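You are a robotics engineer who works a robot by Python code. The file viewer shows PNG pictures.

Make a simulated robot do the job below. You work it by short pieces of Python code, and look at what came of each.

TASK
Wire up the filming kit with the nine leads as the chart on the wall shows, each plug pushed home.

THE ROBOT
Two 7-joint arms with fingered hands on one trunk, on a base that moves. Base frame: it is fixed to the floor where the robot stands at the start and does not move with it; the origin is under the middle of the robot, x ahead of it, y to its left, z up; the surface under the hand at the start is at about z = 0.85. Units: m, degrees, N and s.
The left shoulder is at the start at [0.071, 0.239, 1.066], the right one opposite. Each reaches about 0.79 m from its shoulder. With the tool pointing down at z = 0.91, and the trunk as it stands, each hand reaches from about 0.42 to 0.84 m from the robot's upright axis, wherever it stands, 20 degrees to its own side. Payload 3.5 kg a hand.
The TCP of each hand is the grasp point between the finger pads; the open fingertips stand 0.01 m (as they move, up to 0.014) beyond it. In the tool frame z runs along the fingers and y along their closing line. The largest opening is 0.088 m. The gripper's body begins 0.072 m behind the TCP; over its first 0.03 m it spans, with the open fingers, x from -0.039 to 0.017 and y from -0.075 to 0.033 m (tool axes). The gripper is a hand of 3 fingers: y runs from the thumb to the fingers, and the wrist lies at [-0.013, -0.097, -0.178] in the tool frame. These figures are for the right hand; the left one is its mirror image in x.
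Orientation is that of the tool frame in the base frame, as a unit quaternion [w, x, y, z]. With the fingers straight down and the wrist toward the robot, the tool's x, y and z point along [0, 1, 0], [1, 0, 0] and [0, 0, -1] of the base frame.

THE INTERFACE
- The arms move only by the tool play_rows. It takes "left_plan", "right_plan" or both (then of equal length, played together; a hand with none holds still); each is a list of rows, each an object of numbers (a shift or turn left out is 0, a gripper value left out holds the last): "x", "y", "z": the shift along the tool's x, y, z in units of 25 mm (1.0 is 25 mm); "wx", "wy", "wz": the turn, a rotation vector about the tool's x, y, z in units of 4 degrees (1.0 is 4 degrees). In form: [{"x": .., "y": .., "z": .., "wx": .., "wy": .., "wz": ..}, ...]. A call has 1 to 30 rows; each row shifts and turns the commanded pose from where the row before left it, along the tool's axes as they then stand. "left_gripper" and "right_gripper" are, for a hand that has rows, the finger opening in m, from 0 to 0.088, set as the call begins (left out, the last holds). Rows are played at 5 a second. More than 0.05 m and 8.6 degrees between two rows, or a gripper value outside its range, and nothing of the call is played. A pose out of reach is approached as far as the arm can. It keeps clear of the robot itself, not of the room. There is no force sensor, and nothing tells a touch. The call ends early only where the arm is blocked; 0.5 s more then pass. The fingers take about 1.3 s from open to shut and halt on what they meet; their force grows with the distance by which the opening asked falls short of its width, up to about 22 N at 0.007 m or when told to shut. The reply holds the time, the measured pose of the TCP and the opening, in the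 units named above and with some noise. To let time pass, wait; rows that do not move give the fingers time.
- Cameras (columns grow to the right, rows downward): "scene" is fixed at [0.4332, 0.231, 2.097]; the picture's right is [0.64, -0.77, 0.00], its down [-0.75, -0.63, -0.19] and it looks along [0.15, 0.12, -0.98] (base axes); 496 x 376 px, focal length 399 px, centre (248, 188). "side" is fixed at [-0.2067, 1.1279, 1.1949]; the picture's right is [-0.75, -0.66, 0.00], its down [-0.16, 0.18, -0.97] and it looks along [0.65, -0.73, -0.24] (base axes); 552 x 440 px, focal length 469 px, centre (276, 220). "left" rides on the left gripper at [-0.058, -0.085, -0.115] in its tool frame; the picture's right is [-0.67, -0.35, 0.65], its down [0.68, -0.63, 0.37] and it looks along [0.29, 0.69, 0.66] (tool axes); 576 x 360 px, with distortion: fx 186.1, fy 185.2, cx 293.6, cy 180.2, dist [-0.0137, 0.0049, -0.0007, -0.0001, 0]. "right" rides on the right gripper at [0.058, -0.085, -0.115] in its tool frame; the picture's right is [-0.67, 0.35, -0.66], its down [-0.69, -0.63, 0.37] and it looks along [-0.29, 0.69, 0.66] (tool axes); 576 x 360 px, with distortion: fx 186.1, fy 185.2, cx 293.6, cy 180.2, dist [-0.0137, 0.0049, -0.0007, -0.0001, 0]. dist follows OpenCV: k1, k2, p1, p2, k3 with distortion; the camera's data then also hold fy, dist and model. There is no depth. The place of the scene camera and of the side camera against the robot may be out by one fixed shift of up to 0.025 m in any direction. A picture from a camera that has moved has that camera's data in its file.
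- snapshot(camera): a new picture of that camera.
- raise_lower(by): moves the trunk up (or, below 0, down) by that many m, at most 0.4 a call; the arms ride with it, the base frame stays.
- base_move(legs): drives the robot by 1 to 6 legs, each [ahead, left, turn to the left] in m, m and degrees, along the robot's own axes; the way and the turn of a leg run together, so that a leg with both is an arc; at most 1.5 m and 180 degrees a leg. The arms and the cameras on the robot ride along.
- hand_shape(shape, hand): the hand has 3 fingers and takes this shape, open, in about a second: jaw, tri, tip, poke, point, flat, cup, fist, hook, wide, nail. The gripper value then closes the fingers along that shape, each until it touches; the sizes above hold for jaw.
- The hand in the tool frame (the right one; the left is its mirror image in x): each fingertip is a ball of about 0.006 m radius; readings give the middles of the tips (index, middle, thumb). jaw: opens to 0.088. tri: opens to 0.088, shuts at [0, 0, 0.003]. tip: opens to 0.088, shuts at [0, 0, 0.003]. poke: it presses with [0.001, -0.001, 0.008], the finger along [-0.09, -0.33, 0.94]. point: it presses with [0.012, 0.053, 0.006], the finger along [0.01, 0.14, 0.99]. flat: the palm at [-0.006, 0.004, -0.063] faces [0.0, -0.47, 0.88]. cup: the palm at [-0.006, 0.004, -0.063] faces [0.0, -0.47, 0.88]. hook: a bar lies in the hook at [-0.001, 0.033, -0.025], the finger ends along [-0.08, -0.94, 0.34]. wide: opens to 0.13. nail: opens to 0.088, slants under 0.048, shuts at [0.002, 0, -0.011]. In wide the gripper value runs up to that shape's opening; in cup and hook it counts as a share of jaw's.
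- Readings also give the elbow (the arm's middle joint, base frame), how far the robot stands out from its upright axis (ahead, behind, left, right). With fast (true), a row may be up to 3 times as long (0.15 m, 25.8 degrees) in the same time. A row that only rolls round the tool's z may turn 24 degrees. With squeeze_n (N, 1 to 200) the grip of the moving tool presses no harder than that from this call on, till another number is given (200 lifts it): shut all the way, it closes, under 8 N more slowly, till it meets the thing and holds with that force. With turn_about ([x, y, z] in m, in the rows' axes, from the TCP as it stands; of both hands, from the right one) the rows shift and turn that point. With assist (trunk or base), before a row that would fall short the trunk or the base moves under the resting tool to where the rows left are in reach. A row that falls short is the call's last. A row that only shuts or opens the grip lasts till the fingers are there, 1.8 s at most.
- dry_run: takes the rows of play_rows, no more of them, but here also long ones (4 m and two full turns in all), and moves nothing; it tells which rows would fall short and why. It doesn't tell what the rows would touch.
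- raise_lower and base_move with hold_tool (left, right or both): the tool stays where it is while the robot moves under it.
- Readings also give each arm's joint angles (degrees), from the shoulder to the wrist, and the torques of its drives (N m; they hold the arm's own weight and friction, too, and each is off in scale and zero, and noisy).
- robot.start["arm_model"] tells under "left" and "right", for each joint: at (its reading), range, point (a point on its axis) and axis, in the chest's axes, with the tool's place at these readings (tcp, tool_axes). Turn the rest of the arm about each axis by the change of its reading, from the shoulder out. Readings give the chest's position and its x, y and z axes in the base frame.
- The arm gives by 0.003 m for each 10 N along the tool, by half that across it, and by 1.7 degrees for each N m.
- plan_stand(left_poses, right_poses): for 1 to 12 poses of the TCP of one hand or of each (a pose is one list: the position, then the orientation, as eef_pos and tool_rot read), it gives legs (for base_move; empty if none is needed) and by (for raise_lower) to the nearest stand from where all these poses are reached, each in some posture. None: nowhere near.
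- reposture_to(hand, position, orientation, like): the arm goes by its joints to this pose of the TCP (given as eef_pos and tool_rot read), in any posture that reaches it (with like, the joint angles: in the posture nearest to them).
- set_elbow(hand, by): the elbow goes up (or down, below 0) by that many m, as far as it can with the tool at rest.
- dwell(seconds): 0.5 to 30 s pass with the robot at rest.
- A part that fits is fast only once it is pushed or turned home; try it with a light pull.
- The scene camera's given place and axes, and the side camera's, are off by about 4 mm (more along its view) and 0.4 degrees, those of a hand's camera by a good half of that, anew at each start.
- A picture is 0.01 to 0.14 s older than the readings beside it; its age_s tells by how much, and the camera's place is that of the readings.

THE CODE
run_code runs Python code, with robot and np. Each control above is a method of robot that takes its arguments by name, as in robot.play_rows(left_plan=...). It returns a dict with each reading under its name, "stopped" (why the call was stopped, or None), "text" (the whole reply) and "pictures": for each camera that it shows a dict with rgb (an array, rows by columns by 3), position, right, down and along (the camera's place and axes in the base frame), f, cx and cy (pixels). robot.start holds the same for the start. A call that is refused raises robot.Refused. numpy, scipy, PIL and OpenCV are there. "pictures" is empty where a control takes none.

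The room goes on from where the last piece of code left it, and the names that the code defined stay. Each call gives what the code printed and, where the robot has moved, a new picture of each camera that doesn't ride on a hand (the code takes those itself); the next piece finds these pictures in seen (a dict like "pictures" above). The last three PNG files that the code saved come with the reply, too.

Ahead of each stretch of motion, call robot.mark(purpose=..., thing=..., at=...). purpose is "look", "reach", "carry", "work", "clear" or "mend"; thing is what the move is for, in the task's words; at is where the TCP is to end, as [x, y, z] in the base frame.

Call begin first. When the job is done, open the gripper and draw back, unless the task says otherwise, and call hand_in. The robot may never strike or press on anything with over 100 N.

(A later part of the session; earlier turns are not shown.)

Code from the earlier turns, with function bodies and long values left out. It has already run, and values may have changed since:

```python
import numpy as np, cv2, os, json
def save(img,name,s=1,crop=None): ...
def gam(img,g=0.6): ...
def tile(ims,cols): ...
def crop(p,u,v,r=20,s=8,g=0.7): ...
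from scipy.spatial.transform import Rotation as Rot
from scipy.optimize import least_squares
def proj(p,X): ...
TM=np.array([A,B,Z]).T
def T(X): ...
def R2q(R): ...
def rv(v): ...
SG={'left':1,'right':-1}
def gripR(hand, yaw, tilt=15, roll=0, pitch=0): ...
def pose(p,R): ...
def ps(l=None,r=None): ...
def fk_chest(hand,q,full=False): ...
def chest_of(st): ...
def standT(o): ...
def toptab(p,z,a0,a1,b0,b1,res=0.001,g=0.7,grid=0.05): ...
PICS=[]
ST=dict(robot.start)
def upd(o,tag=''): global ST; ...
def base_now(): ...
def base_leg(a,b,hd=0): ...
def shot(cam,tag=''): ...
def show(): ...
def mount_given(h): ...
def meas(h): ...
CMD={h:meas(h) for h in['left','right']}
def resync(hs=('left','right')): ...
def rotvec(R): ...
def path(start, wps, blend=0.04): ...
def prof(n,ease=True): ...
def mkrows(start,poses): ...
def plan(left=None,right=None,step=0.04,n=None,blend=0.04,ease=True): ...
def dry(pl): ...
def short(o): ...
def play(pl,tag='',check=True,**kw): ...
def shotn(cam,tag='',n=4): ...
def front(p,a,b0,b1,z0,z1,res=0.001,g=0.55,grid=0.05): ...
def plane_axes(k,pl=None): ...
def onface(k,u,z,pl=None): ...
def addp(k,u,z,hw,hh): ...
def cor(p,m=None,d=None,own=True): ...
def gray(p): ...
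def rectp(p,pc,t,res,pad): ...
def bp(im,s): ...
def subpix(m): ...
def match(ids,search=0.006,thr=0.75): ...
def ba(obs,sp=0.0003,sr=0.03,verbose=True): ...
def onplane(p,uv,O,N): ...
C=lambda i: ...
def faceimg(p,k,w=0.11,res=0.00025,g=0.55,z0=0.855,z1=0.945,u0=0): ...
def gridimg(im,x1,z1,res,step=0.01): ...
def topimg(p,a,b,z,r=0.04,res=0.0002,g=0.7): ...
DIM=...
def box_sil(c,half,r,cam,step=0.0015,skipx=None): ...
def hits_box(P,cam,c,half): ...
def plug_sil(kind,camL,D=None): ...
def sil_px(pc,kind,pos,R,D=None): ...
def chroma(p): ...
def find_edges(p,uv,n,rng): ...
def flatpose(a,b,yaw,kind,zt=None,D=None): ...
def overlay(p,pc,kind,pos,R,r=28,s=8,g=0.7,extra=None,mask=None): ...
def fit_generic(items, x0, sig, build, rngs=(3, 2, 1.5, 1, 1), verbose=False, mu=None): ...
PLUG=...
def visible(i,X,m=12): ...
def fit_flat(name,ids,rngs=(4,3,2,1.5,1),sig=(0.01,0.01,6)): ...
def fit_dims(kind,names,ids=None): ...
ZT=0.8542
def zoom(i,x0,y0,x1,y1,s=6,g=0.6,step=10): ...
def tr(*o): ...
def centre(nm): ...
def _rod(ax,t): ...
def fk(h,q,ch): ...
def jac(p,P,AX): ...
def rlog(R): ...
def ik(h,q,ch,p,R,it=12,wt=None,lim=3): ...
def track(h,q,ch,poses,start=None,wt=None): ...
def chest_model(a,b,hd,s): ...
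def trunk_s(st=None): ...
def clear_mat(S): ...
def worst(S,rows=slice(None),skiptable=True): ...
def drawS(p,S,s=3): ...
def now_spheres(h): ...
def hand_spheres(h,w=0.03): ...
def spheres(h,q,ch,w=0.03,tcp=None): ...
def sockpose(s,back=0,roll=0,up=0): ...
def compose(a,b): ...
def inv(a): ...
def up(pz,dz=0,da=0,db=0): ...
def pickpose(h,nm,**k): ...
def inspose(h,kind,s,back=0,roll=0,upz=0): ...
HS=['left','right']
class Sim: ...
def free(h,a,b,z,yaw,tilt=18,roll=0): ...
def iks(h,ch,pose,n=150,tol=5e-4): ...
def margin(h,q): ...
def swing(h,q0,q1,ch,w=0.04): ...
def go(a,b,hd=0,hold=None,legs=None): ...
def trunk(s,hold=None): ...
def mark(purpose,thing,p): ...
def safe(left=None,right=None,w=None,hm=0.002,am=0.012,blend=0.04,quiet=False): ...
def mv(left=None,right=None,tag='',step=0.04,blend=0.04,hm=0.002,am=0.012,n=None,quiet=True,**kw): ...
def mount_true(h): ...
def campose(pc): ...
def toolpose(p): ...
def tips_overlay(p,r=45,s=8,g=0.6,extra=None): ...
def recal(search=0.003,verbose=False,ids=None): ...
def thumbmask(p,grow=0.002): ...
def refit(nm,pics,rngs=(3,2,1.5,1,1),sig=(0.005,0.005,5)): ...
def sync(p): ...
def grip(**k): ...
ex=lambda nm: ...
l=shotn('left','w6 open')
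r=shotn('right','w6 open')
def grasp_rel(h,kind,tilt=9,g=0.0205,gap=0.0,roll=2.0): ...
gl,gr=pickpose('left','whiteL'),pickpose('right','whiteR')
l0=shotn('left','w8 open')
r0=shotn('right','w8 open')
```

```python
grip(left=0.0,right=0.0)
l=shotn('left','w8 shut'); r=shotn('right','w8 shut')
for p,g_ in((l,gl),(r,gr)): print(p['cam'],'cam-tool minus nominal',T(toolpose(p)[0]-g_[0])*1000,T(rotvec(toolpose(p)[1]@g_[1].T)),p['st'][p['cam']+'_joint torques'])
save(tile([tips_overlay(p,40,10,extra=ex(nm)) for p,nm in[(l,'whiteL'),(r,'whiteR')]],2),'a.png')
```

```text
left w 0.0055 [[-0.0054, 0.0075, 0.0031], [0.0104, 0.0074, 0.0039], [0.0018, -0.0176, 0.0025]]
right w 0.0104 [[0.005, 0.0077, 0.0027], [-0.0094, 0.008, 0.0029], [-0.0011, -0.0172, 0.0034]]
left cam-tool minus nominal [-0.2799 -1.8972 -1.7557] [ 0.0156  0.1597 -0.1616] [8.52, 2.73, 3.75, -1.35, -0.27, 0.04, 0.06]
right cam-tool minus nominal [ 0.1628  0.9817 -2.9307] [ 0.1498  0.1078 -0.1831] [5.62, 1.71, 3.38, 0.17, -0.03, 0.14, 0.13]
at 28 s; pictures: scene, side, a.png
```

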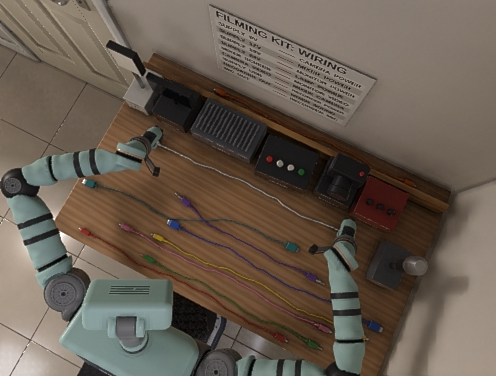

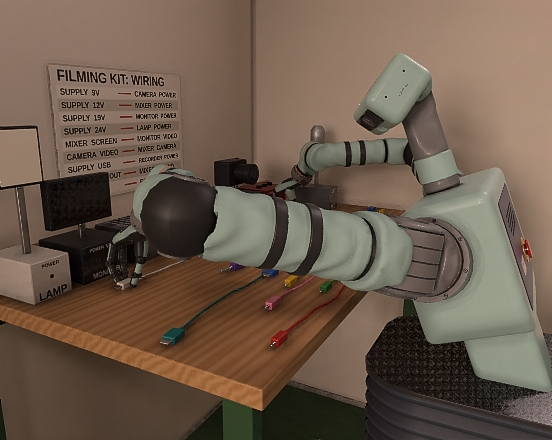

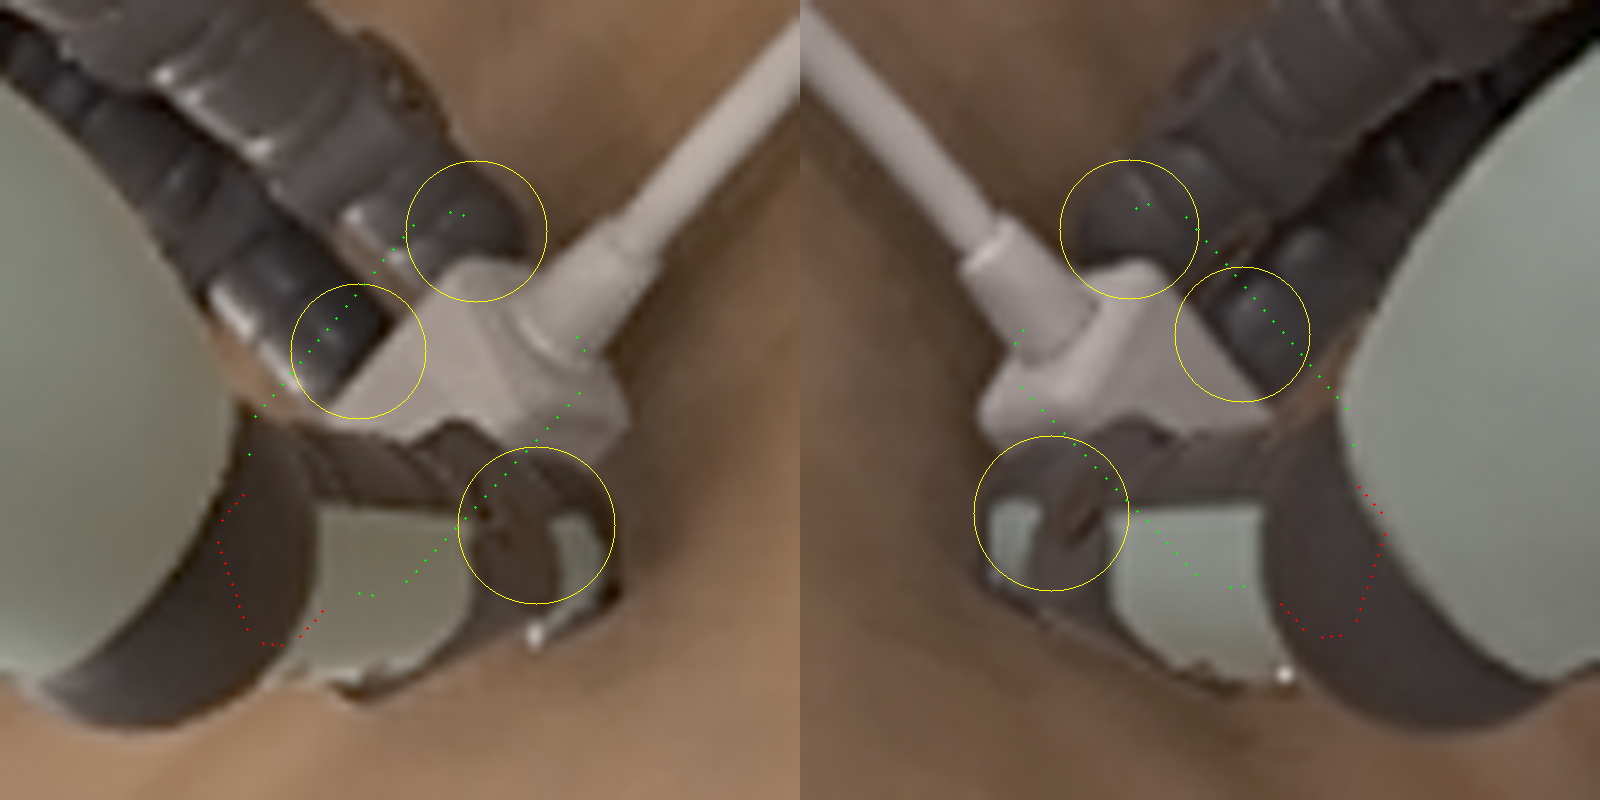

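```python
def grasp_rel(h,kind,tilt=9,g=0.0205,roll=0.0):
    Rr=TM.T@gripR(h,0,tilt)@rv([-roll,0,0]); ht=0.0040+0.005*np.sin(np.radians(tilt))*0.5
    return np.array([-g,0,ht-DIM[kind]['H']/2])-Rr@np.array([0,-0.0012,0.003]),Rr
INH={'left':compose(inv(gl),flatpose(*PLUG['whiteL'],'usb')),'right':compose(inv(gr),flatpose(*PLUG['whiteR'],'usb'))}   # plug in tool frame
for h in HS: INH[h]=(INH[h][0]+[0,0,-0.0028],INH[h][1]); print(INH[h][0])
HELD={'left':'usb','right':'usb'}
def toolfor(h,plugpose): return compose(plugpose,inv(INH[h]))
sync(l); sync(r)
tr_=toolfor('right',sockpose('sup USB',0.05,0,0.003))
wl=free('left',0.71,0.445,0.90,45,9)
mark('carry','white lead to SUPPLY USB',toolfor('right',sockpose('sup USB'))[0])
mv([up(CMD['left'],0.03),wl],[up(CMD['right'],0.035,-0.005),free('right',0.665,0.07,0.925,-50,9),up(tr_,0.015,-0.01,-0.03),tr_],'carry',step=0.03,quiet=False,hm=-0.005)
l=shotn('left','w9'); r=shotn('right','w9')
for h in HS: print(ST[h+'_fingertips'])
save(np.vstack([gam(l),gam(r)]),'a.png',2.5)
```

```text
[ 0.0201 -0.0013  0.0043]
[-0.0201 -0.0013  0.0043]
check | arms apart 97
   l lim 37(j4) q4 96 sv 0.091 hand 18 mid3/sup arm 92 ua3/table q [114  70 -74  96 109 -70  27] el [0.43 0.72 1.05]
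   r lim 27(j5) q4 79 sv 0.084 hand 20 mid3/rec arm 68 flange/mix q [113  50 -69  79 135 -74 -20] el [ 0.48 -0.04  1.03]
  carry left at [0.7107 0.448  0.8971] err mm [ 0.7  3.  -2.9] deg [-0.09 -0.34  0.17] w 0.0039
  carry right at [0.6905 0.2787 0.8926] err mm [ 0.1 -0.4 -4.2] deg [-0.29 -0.09 -0.07] w 0.0002
[[-0.0054, 0.0075, 0.0031], [0.0092, 0.0058, 0.0034], [-0.0015, -0.0158, 0.0029]]
[[0.0051, -0.0023, 0.0008], [-0.0115, 0.007, 0.0067], [-0.0014, -0.009, 0.0024]]
at 34 s; pictures: scene, side, a.png
```

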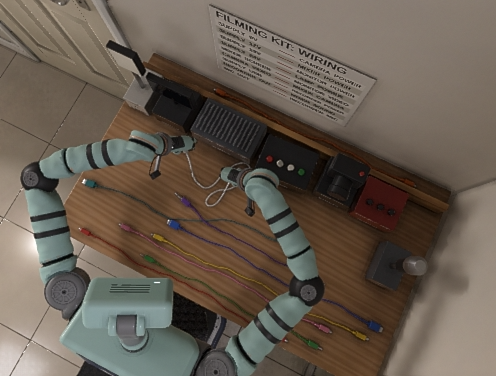

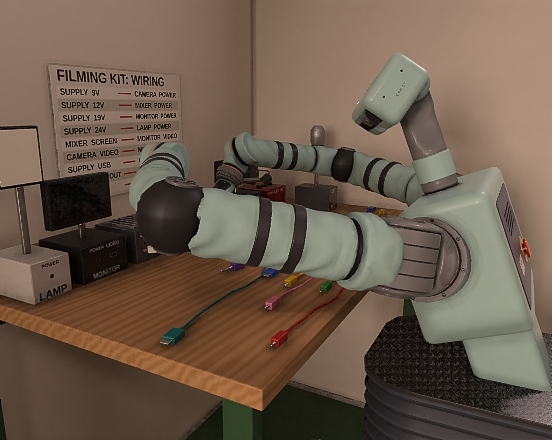

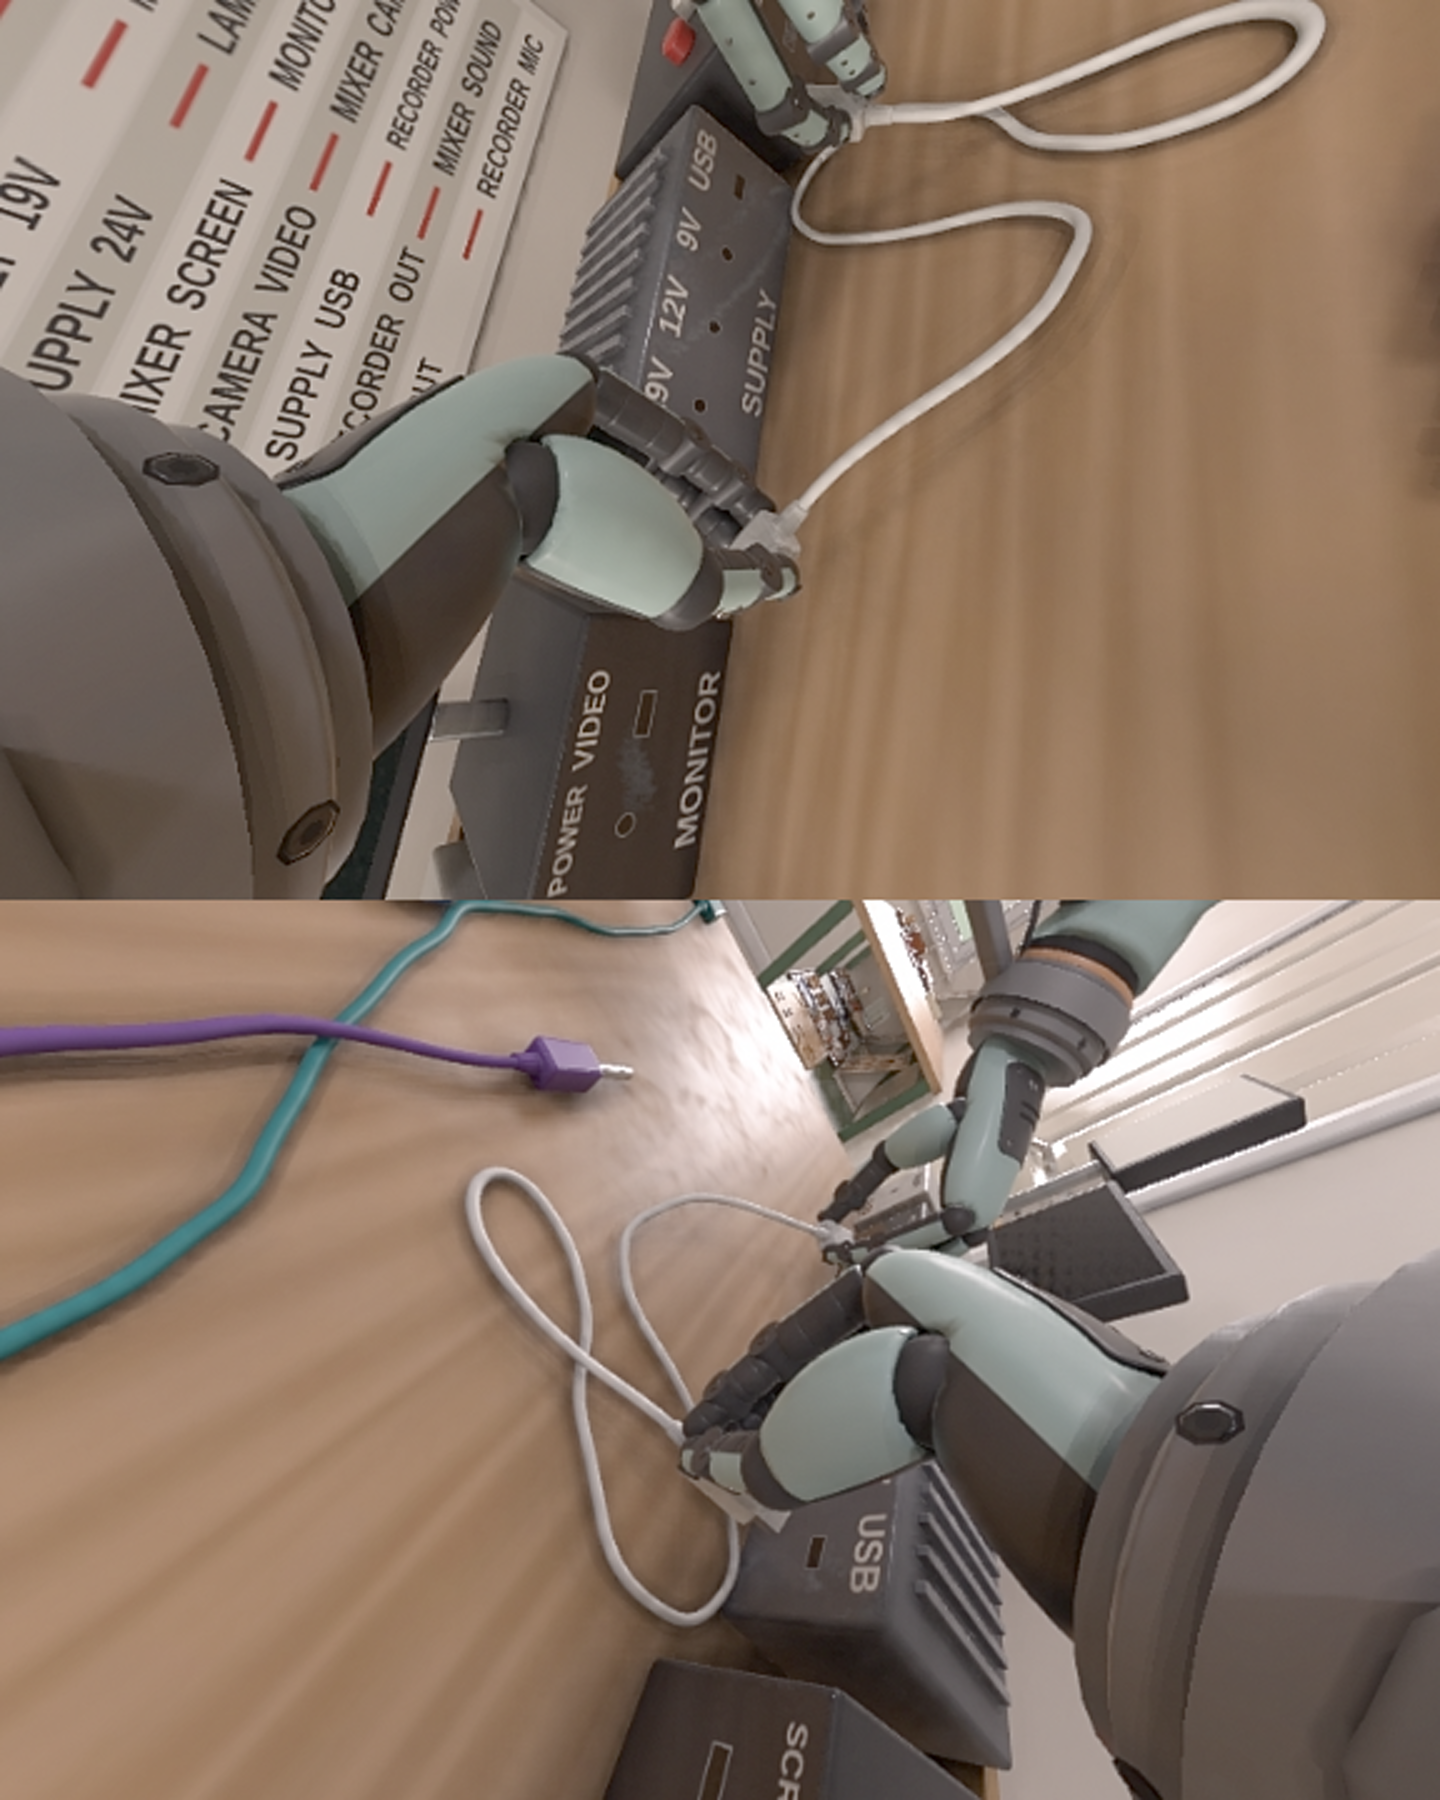

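```python
save(tile([zoom(l,290,10,380,80,9,0.7),zoom(r,255,190,345,270,9,0.7),zoom(l,265,180,345,250,10,0.7),zoom(r,315,110,375,170,12,0.7)],2),'a.png')
print(ST['left_joint torques'],ST['right_joint torques'])
```

```text
[13.12, 3.43, 6.3, -1.34, -0.04, 0.27, 0.03] [11.6, 3.35, 4.25, 0.21, 0.25, 0.21, -0.01]
at 34 s; pictures: a.png
```

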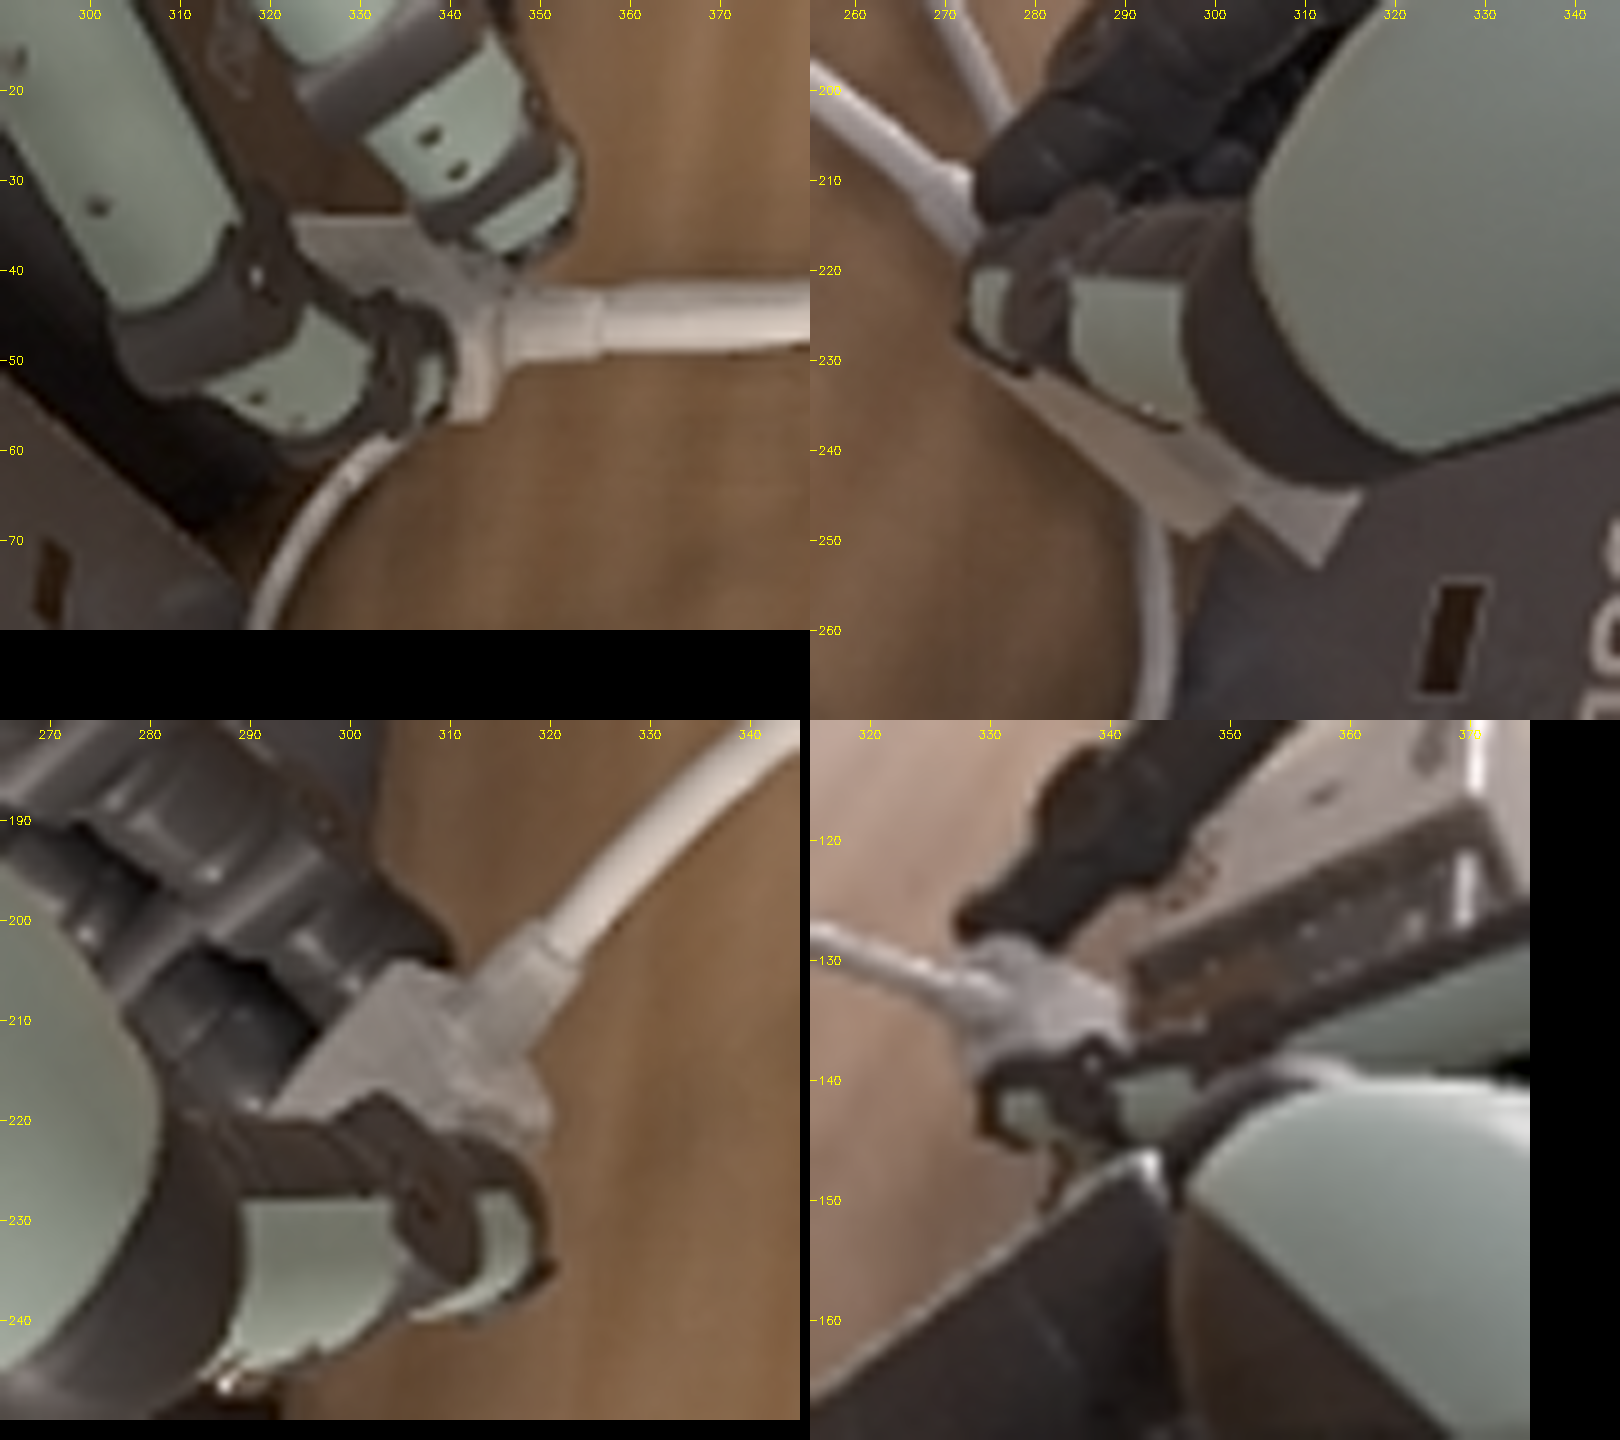

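```python
SR=dict(l=0.010,r0=0.0036,r1=0.0031)
def plug_sil(kind,camL,D=None):
    D=D or DIM[kind]; cb=np.array([-D['L']/2,0,0]); hb=np.array([D['L'],D['Wd'],D['H']])/2; ex_=np.array([1.,0,0])
    body=box_sil(cb,hb,0.0014,camL,0.001)
    if 'tr' in D:
        ht=np.array([D['tl']/2,D['tr'],D['tr']]); tip=[]
        for t in np.arange(0.001,D['tl']-0.0012,0.0007):
            p=np.array([t,0,0]); nn=np.cross(ex_,camL-p); nn/=np.linalg.norm(nn)
            for s in(-1,1): tip.append((p+s*nn*D['tr'],s*nn,ex_))
    else:
        ht=np.array([D['tl'],D['tw'],D['th']])/2; tip=box_sil(np.array([D['tl']/2,0,0]),ht,0.0003,camL,0.0008,skipx=-1)
    ct=np.array([D['tl']/2,0,0]); sr=[]
    for t in np.arange(0.001,SR['l']-0.0005,0.001):
        p=np.array([-D['L']-t,0,0]); nn=np.cross(ex_,camL-p); nn/=np.linalg.norm(nn)
        for s in(-1,1): sr.append((p+s*nn*(D.get('sr',0.0033)),s*nn,ex_))
    Pb=np.array([b[0] for b in body]); ok=~hits_box(Pb,camL,ct,ht+0.0008)&~hits_box(Pb,camL,np.array([-D['L']-0.02,0,0]),np.array([0.02,0.0036,0.0036]))
    Pt=np.array([b[0] for b in tip]); okt=~hits_box(Pt,camL,cb,hb+0.0006)
    Ps=np.array([b[0] for b in sr]); oks=~hits_box(Ps,camL,cb,hb+0.0006)
    al=[b for b,o in zip(body,ok) if o]+[b for b,o in zip(sr,oks) if o]; nb=len(al); al+=[b for b,o in zip(tip,okt) if o]
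    return np.array([b[0] for b in al]),np.array([b[1] for b in al]),np.array([b[2] for b in al]),np.arange(len(al))>=nb
def view(p,pc,kind,pz,r=36,s=10,g=0.7,mask=None,c=None,pts=None):
    c=proj(pc,pz[0]-pz[1][:,0]*0.012)[0] if c is None else c; u,v=int(round(c[0])),int(round(c[1])); im=crop(p,u,v,r,s,g).astype(np.uint8).copy()
    P,uv,n,it=sil_px(pc,kind,*pz)
    for q,t in zip(uv,it):
        x=(q-[u-r,v-r])*s; hid=mask is not None and mask[int(np.clip(q[1],0,359)),int(np.clip(q[0],0,575))]
        cv2.circle(im,(int(x[0]),int(x[1])),1,(60,60,255) if hid else (255,0,0) if t else (0,255,0),-1)
    for X in (pts if pts is not None else []):
        x=(proj(pc,X)[0]-[u-r,v-r])*s; cv2.drawMarker(im,(int(x[0]),int(x[1])),(0,255,255),cv2.MARKER_CROSS,9,1)
    return im
def fit_pts(kind,pz0,obs,sig=(0.02,0.02,0.02,30,30,30)):
    f=lambda x:np.r_[np.concatenate([(proj(pc,pz0[0]+x[:3]+pz0[1]@rv(x[3:])@np.array(P))[0]-uv)/0.5 for pc,P,uv in obs]),x/np.array(sig)]
    s=least_squares(f,np.zeros(6),x_scale=[0.001]*3+[1]*3); print('res px',np.round(f(s.x)[:-6]*0.5,1)); return pz0[0]+s.x[:3],pz0[1]@rv(s.x[3:])
recal()
D=DIM['usb']; cl,cr=cor(l),cor(r); pz0=compose(toolpose(r),INH['right'])
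pz=fit_pts('usb',pz0,[(cr,(-0.039,0,0),(268.5,211.5)),(cl,(-0.039,0,0),(357,45.5)),(cr,(0.009,-0.006,0.002),(316.5,245)),(cr,(0.009,-0.006,-0.002),(311.5,253)),(cr,(0,-0.008,-0.005),(297.5,249.5)),(cl,(-0.0285,0.0075,-0.0045),(343.5,56.5))])
ih=compose(inv(toolpose(r)),pz); print(ih[0],INH['right'][0],rotvec(INH['right'][1].T@ih[1]))
print('tips in plug frame',[(toolpose(r)[0]+toolpose(r)[1]@t-pz[0])@pz[1] for t in ST['right_fingertips']])
save(np.hstack([view(l,cl,'usb',pz),view(r,cr,'usb',pz)]),'a.png')
```

```text
res px [-0.6  0.2 -1.3  0.6 -2.2  2.5  0.  -1.7  2.1 -1.4  0.4 -1.1]
[-0.0276 -0.0074 -0.0015] [-0.0201 -0.0013  0.0043] [-27.9105 -30.7902 -21.3852]
tips in plug frame [array([-0.0307, -0.0079,  0.01  ]), array([-0.0205,  0.0088,  0.006 ]), array([-0.0244, -0.01  ,  0.0032])]
at 34 s; pictures: a.png
```

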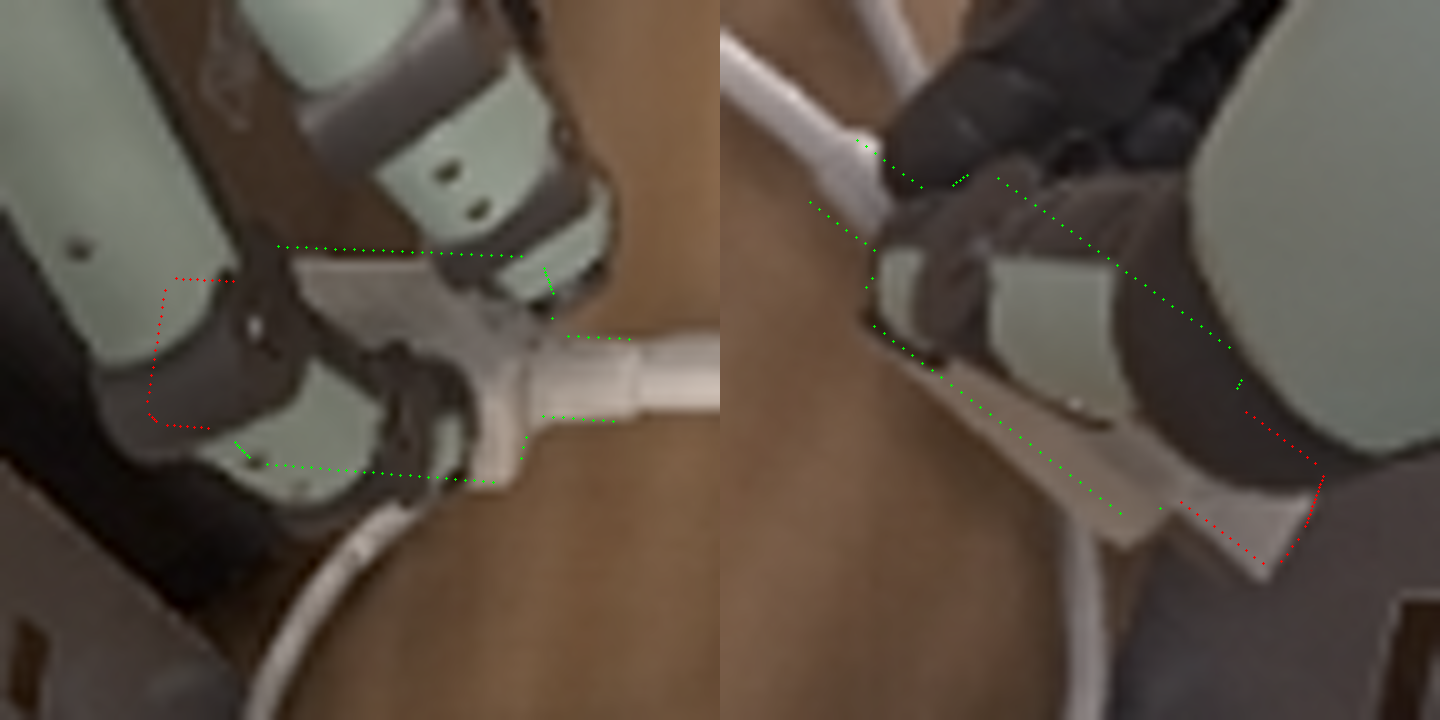

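```python
def polymask(polys,inv_=False):
    m=np.zeros((360,576),np.uint8)
    for q in polys: cv2.fillPoly(m,[np.round(np.array(q)*4-2).astype(np.int32)],1,shift=2)
    return 1-m if inv_ else m
ml=polymask([[(323,31),(335,31),(335,38),(325,38)],[(342,49),(347,39.5),(357,39),(357,53),(347,58),(340,59)]],True)
mr=polymask([[(273,231),(300,243),(317,245.5),(313,256),(296,253)],[(264,213),(271,206),(272.5,210),(272,220),(269,220)]],True)
def fit6(kind,pz0,items,sig=(0.01,0.01,0.01,20,20,20),rngs=(3,2,1.5,1,1)):
    b=lambda x,k:(kind,pz0[0]+x[:3],pz0[1]@rv(x[3:]),None)
    x,sd,med,n=fit_generic([(p,pc,0,m) for p,pc,m in items],np.zeros(6),sig,b,rngs); return b(x,0)[1:3],sd,med,n
res=[]
for ro in(-30,0,30,60,90):
    z0=(pz[0],pz[1]@rv([ro,0,0])); z1,sd,med,n=fit6('usb',z0,[(l,cl,ml),(r,cr,mr)],rngs=(4,3,3,2,1.5,1,1)); ih=compose(inv(toolpose(r)),z1)
    print(ro,round(med,2),n,ih[0],Rot.from_matrix(TM.T@z1[1]).as_euler('ZYX',degrees=True)); res.append(z1)
save(tile([view(p,pc,'usb',z,30,8,mask=m) for z in res[:3] for p,pc,m in((l,cl,ml),(r,cr,mr))]+[view(p,pc,'usb',z,30,8,mask=m) for z in res[3:] for p,pc,m in((l,cl,ml),(r,cr,mr))],4),'a.png')
```

```text
-30 0.08 56 [-0.0271 -0.0038 -0.0028] [ -9.504  -36.558  -65.5731]
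0 0.16 86 [-0.0281 -0.0068 -0.0005] [-14.1919 -32.3201  -7.5483]
30 0.17 86 [-0.028  -0.0067 -0.0006] [-14.1408 -32.5416  -4.1519]
60 0.17 86 [-0.028  -0.0067 -0.0008] [-14.144  -32.8069  -0.8239]
90 0.21 81 [-0.0276 -0.0073 -0.0018] [-15.6209 -34.3372  79.9569]
at 34 s; pictures: a.png
```

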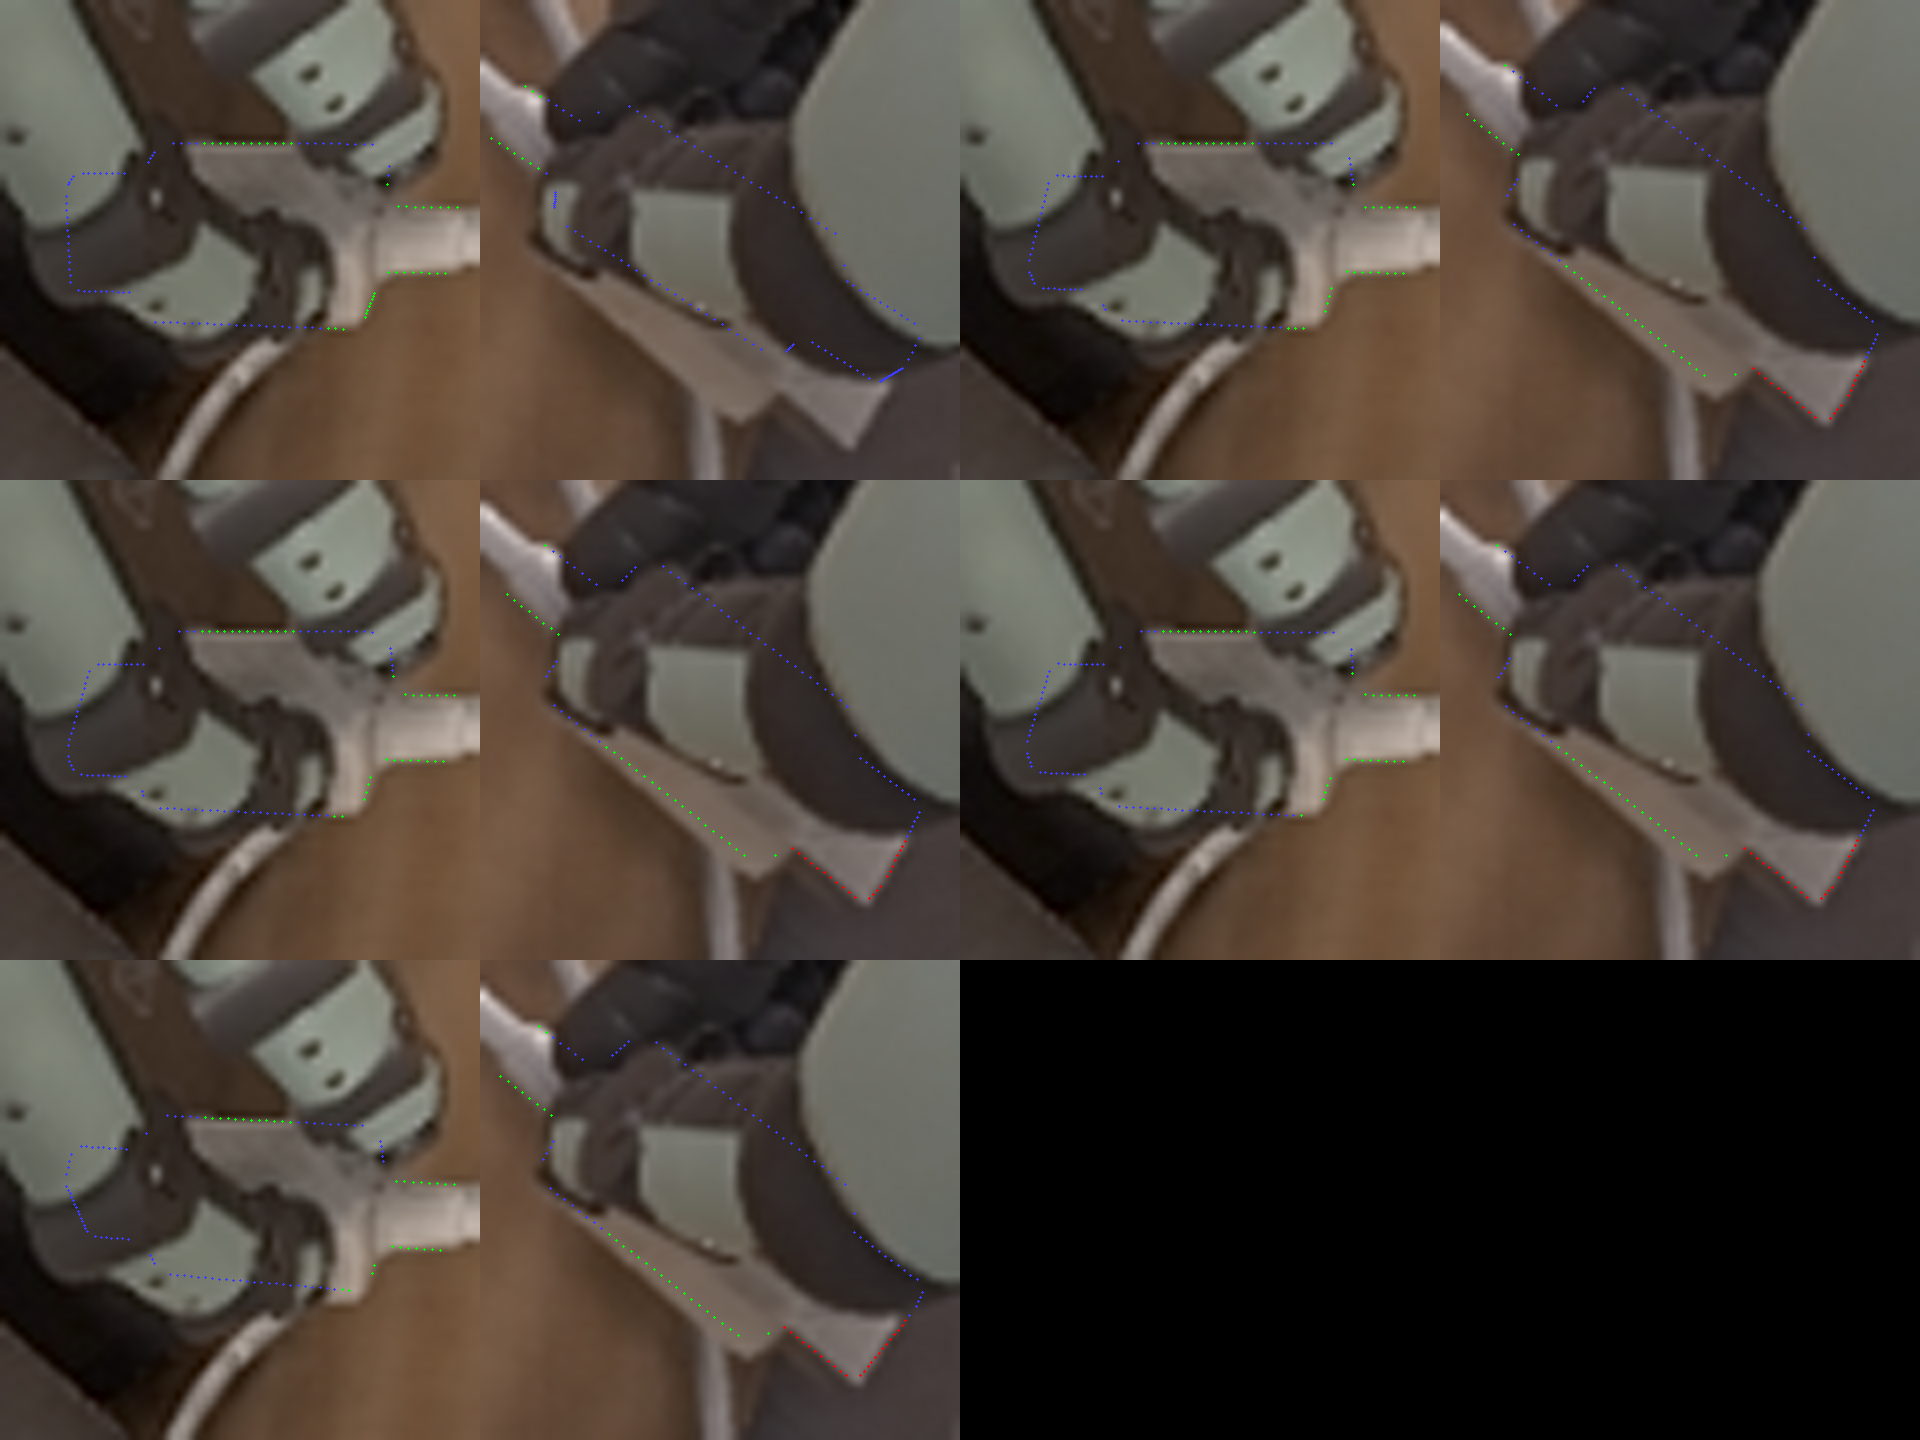

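```python
z1=res[1]; D=DIM['usb']
cs=np.array([z1[0]+z1[1]@np.array([x,y*D['Wd']/2,z*D['H']/2]) for x in(0,-D['L']) for y in(-1,1) for z in(-1,1)]); print(T(cs)[:,2].min()-toolpose(r)[0][2], T(z1[0]+z1[1]@[-0.039,0,0])[2]-toolpose(r)[0][2])
def tabviews(ps_,a0,a1,b0,b1,z=None,res=0.0005): return np.vstack([toptab(cor(p),ZT+0.002 if z is None else z,a0,a1,b0,b1,res,0.7) for p in ps_])
sc1=shotn('scene','w9',3)
save(tabviews([sc1,r],0.5,0.8,0.0,0.55),'a.png')
ihl=INH['left']; zl=compose(toolpose(l),ihl)
z2,sd,med,n=fit6('usb',zl,[(l,cl,thumbmask(l))],sig=(0.002,0.002,0.002,5,5,5)); ih=compose(inv(toolpose(l)),z2); print(ih[0],ihl[0],rotvec(ihl[1].T@ih[1]),sd,med,n)
save(np.hstack([view(l,cl,'usb',z2,mask=thumbmask(l)),view(r,cr,'usb',z2,18,20)]),'b.png')
```

```text
-0.016541766005894964 -0.016134989118365084
[ 0.0173 -0.004   0.0089] [ 0.0201 -0.0013  0.0043] [7.2555 5.0144 8.8629] [0.0014 0.0005 0.0013 3.0182 2.559  2.6357] 0.30316468420504494 40
at 34 s; pictures: a.png, b.png
```

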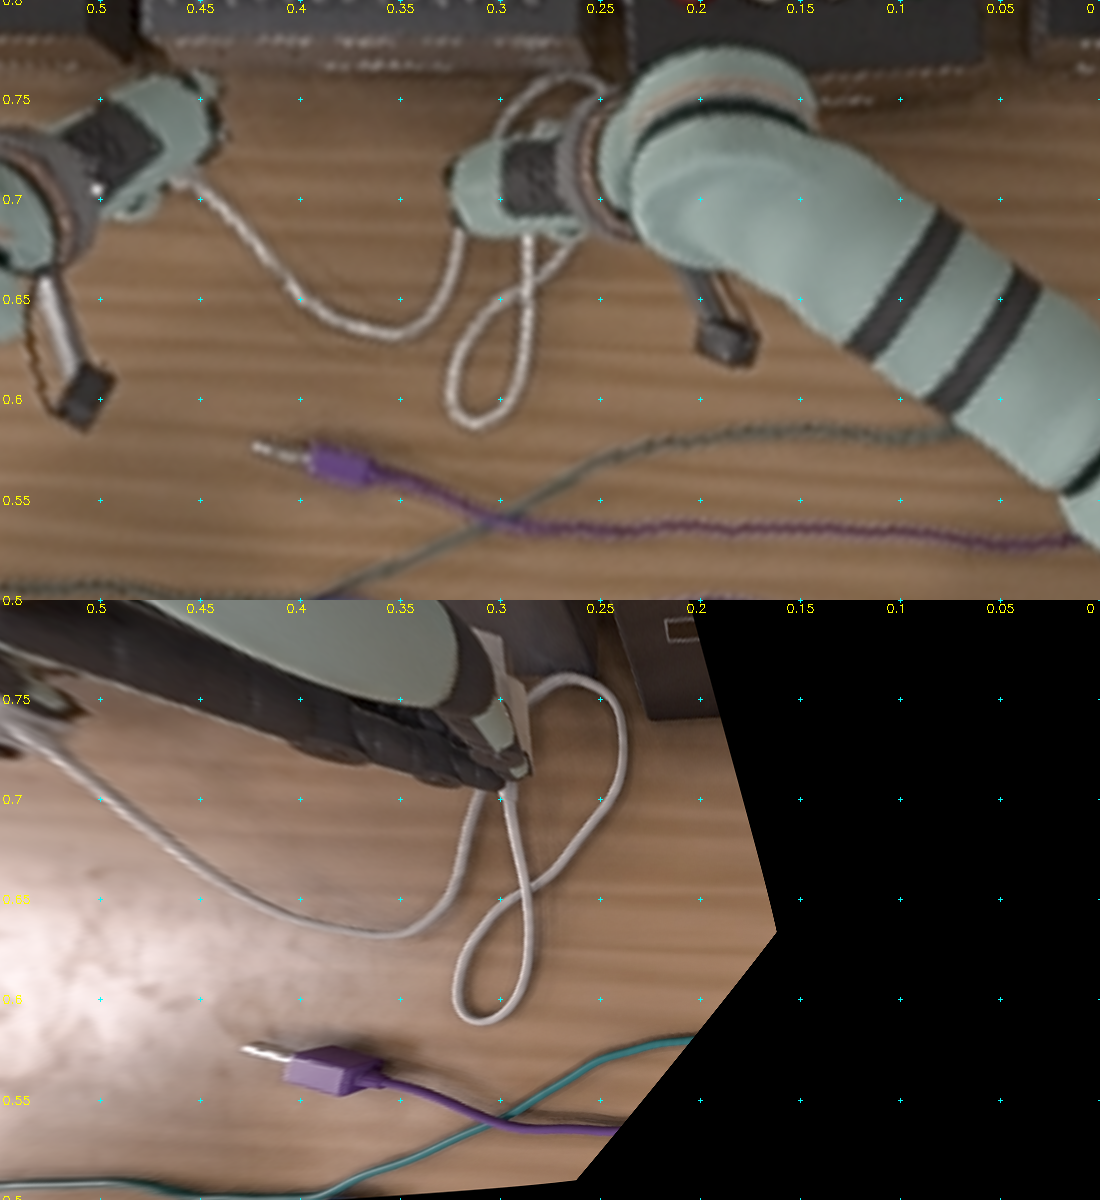

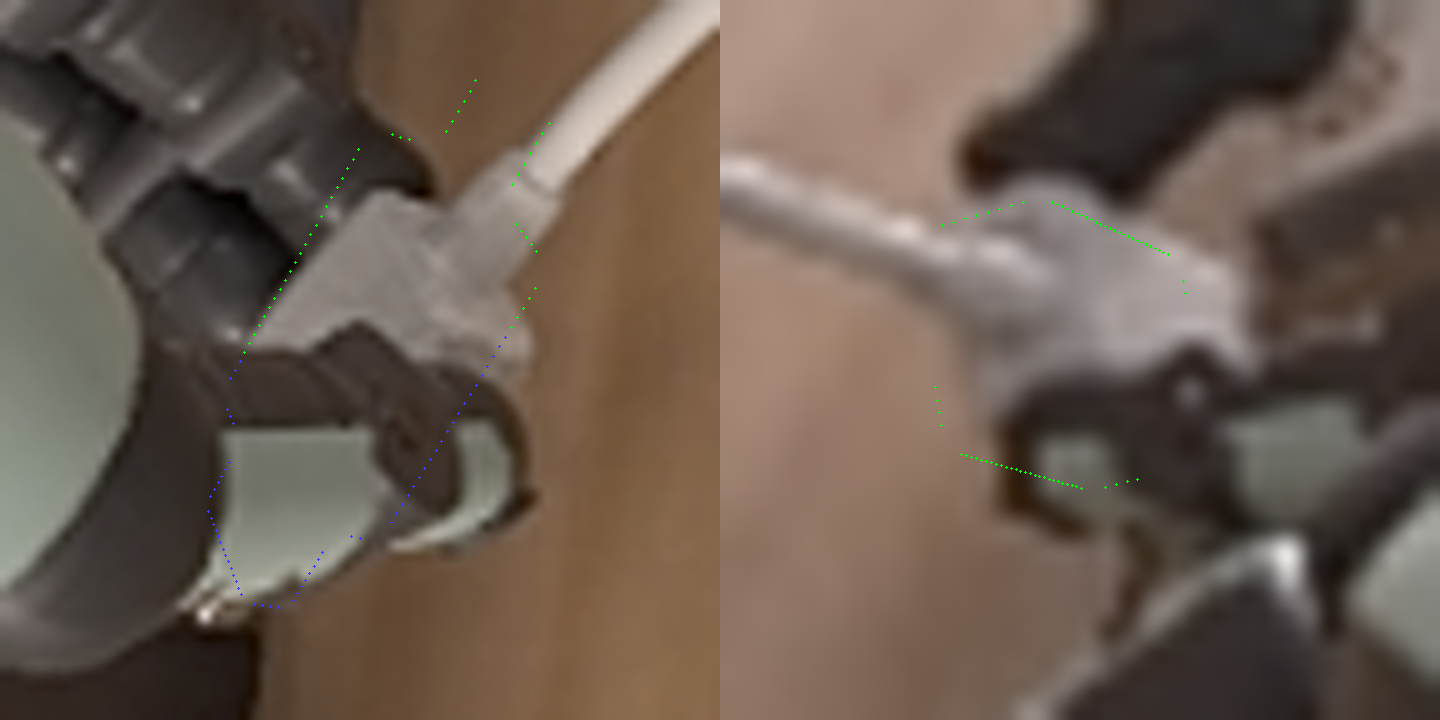

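```python
def inhand_fit(p,kind,ih0,others=(),sig=(0.003,0.001,0.0015,4,4,5),rngs=(4,3,2,1.5,1,1),mask=None):
    tp=toolpose(p); z0=compose(tp,ih0); m=thumbmask(p,0.001) if mask is None else mask
    b=lambda x,k:(kind,z0[0]+tp[1]@x[:3],z0[1]@rv(x[3:]),None)
    x,sd,med,n=fit_generic([(p,cor(p),0,m)]+[(q,cor(q),0,mq) for q,mq in others],np.zeros(6),sig,b,rngs); z=b(x,0)[1:3]; ih=compose(inv(tp),z)
    tips=[(np.array(t)-ih[0])@ih[1] for t in p['st'][p['cam']+'_fingertips']]
    print(p['tag'],p['cam'],'in hand',ih[0],'rot',np.round(rotvec(ih0[1].T@ih[1]),1),'med',round(med,2),n,'tips(plug mm)',np.round(np.array(tips)*1000,1).tolist())
    return ih,z,m
def ih_from_tips(h,p,ih0):
    t=np.array(p['st'][h+'_fingertips']); y=((t[0,1]*9+t[1,1]*5)/14+t[2,1])/2; q=ih0[0].copy(); q[1]=y; return q,ih0[1]
ims=[]
for p in[q for q in PICS if q['tag']=='w8 shut']+[l]:
    h=p['cam']; i0=ih_from_tips(h,p,INH[h]); i0=(i0[0]+[0.002*SG[h],0,0],i0[1]); ih,z,m=inhand_fit(p,'usb',i0); ims.append(view(p,cor(p),'usb',z,30,10,mask=m))
save(tile(ims,3),'a.png')
```

```text
w8 shut left in hand [ 0.0221 -0.0056  0.0057] rot [-0.8 -1.1  0. ] med 0.11 43 tips(plug mm) [[-27.6, -13.0, -0.9], [-11.9, -13.0, 0.5], [-20.4, 12.1, 0.1]]
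w8 shut right in hand [-0.0227 -0.0063  0.0067] rot [ 2.  -0.3 -2.6] med 0.11 42 tips(plug mm) [[-28.7, 12.6, -0.2], [-14.4, 13.6, 1.7], [-21.3, -12.0, 0.0]]
w9 left in hand [ 0.0212 -0.0053  0.006 ] rot [ 0.8 -1.6  1.5] med 0.2 42 tips(plug mm) [[-27.1, -11.9, 0.0], [-12.6, -10.6, 1.6], [-22.6, 11.2, -0.4]]
at 34 s; pictures: a.png
```

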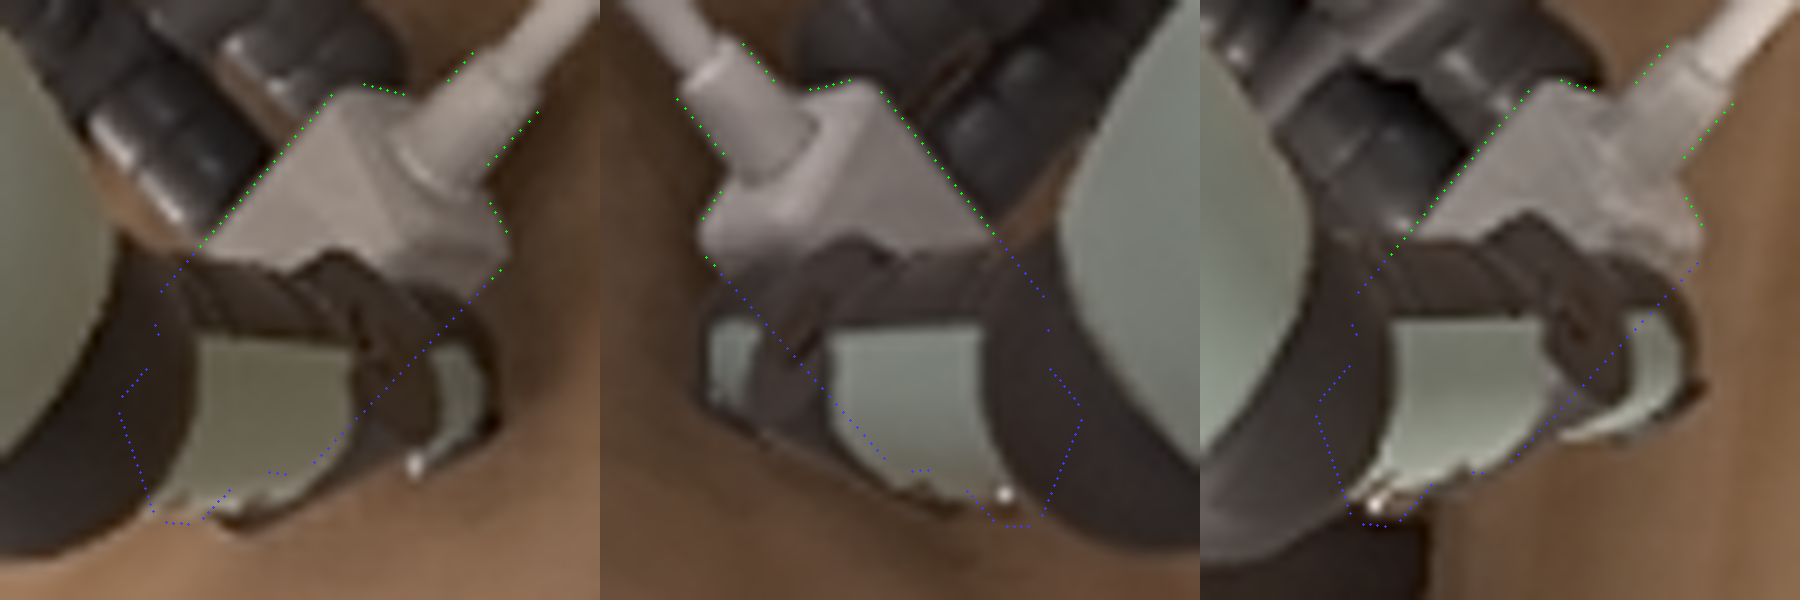

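```python
INH['left']=ih
sync(l); sync(r)
tg=free('right',0.665,0.185,0.8705,8,9)
mark('mend','right plug of the white lead',tg[0])
mv(None,[up(tg,0.02),tg],'set down',step=0.03,blend=0.02)
grip(right=0.04)
r=shotn('right','w10'); l=shotn('left','w10')
save(np.vstack([gam(l),gam(r)]),'a.png',2.5)
save(toptab(cor(r),ZT+0.01,0.6,0.75,0.1,0.3,0.0002,0.7,0.02),'b.png')
```

```text
set down right at [0.6653 0.184  0.8702] err mm [ 0.3 -1.  -0.3] deg [0.04 0.35 0.05] w 0.0002
right w 0.0389 [[0.0049, 0.0257, 0.0031], [-0.0089, 0.0257, 0.0038], [0.0, -0.0277, 0.0033]]
at 38 s; pictures: scene, side, a.png, b.png
```

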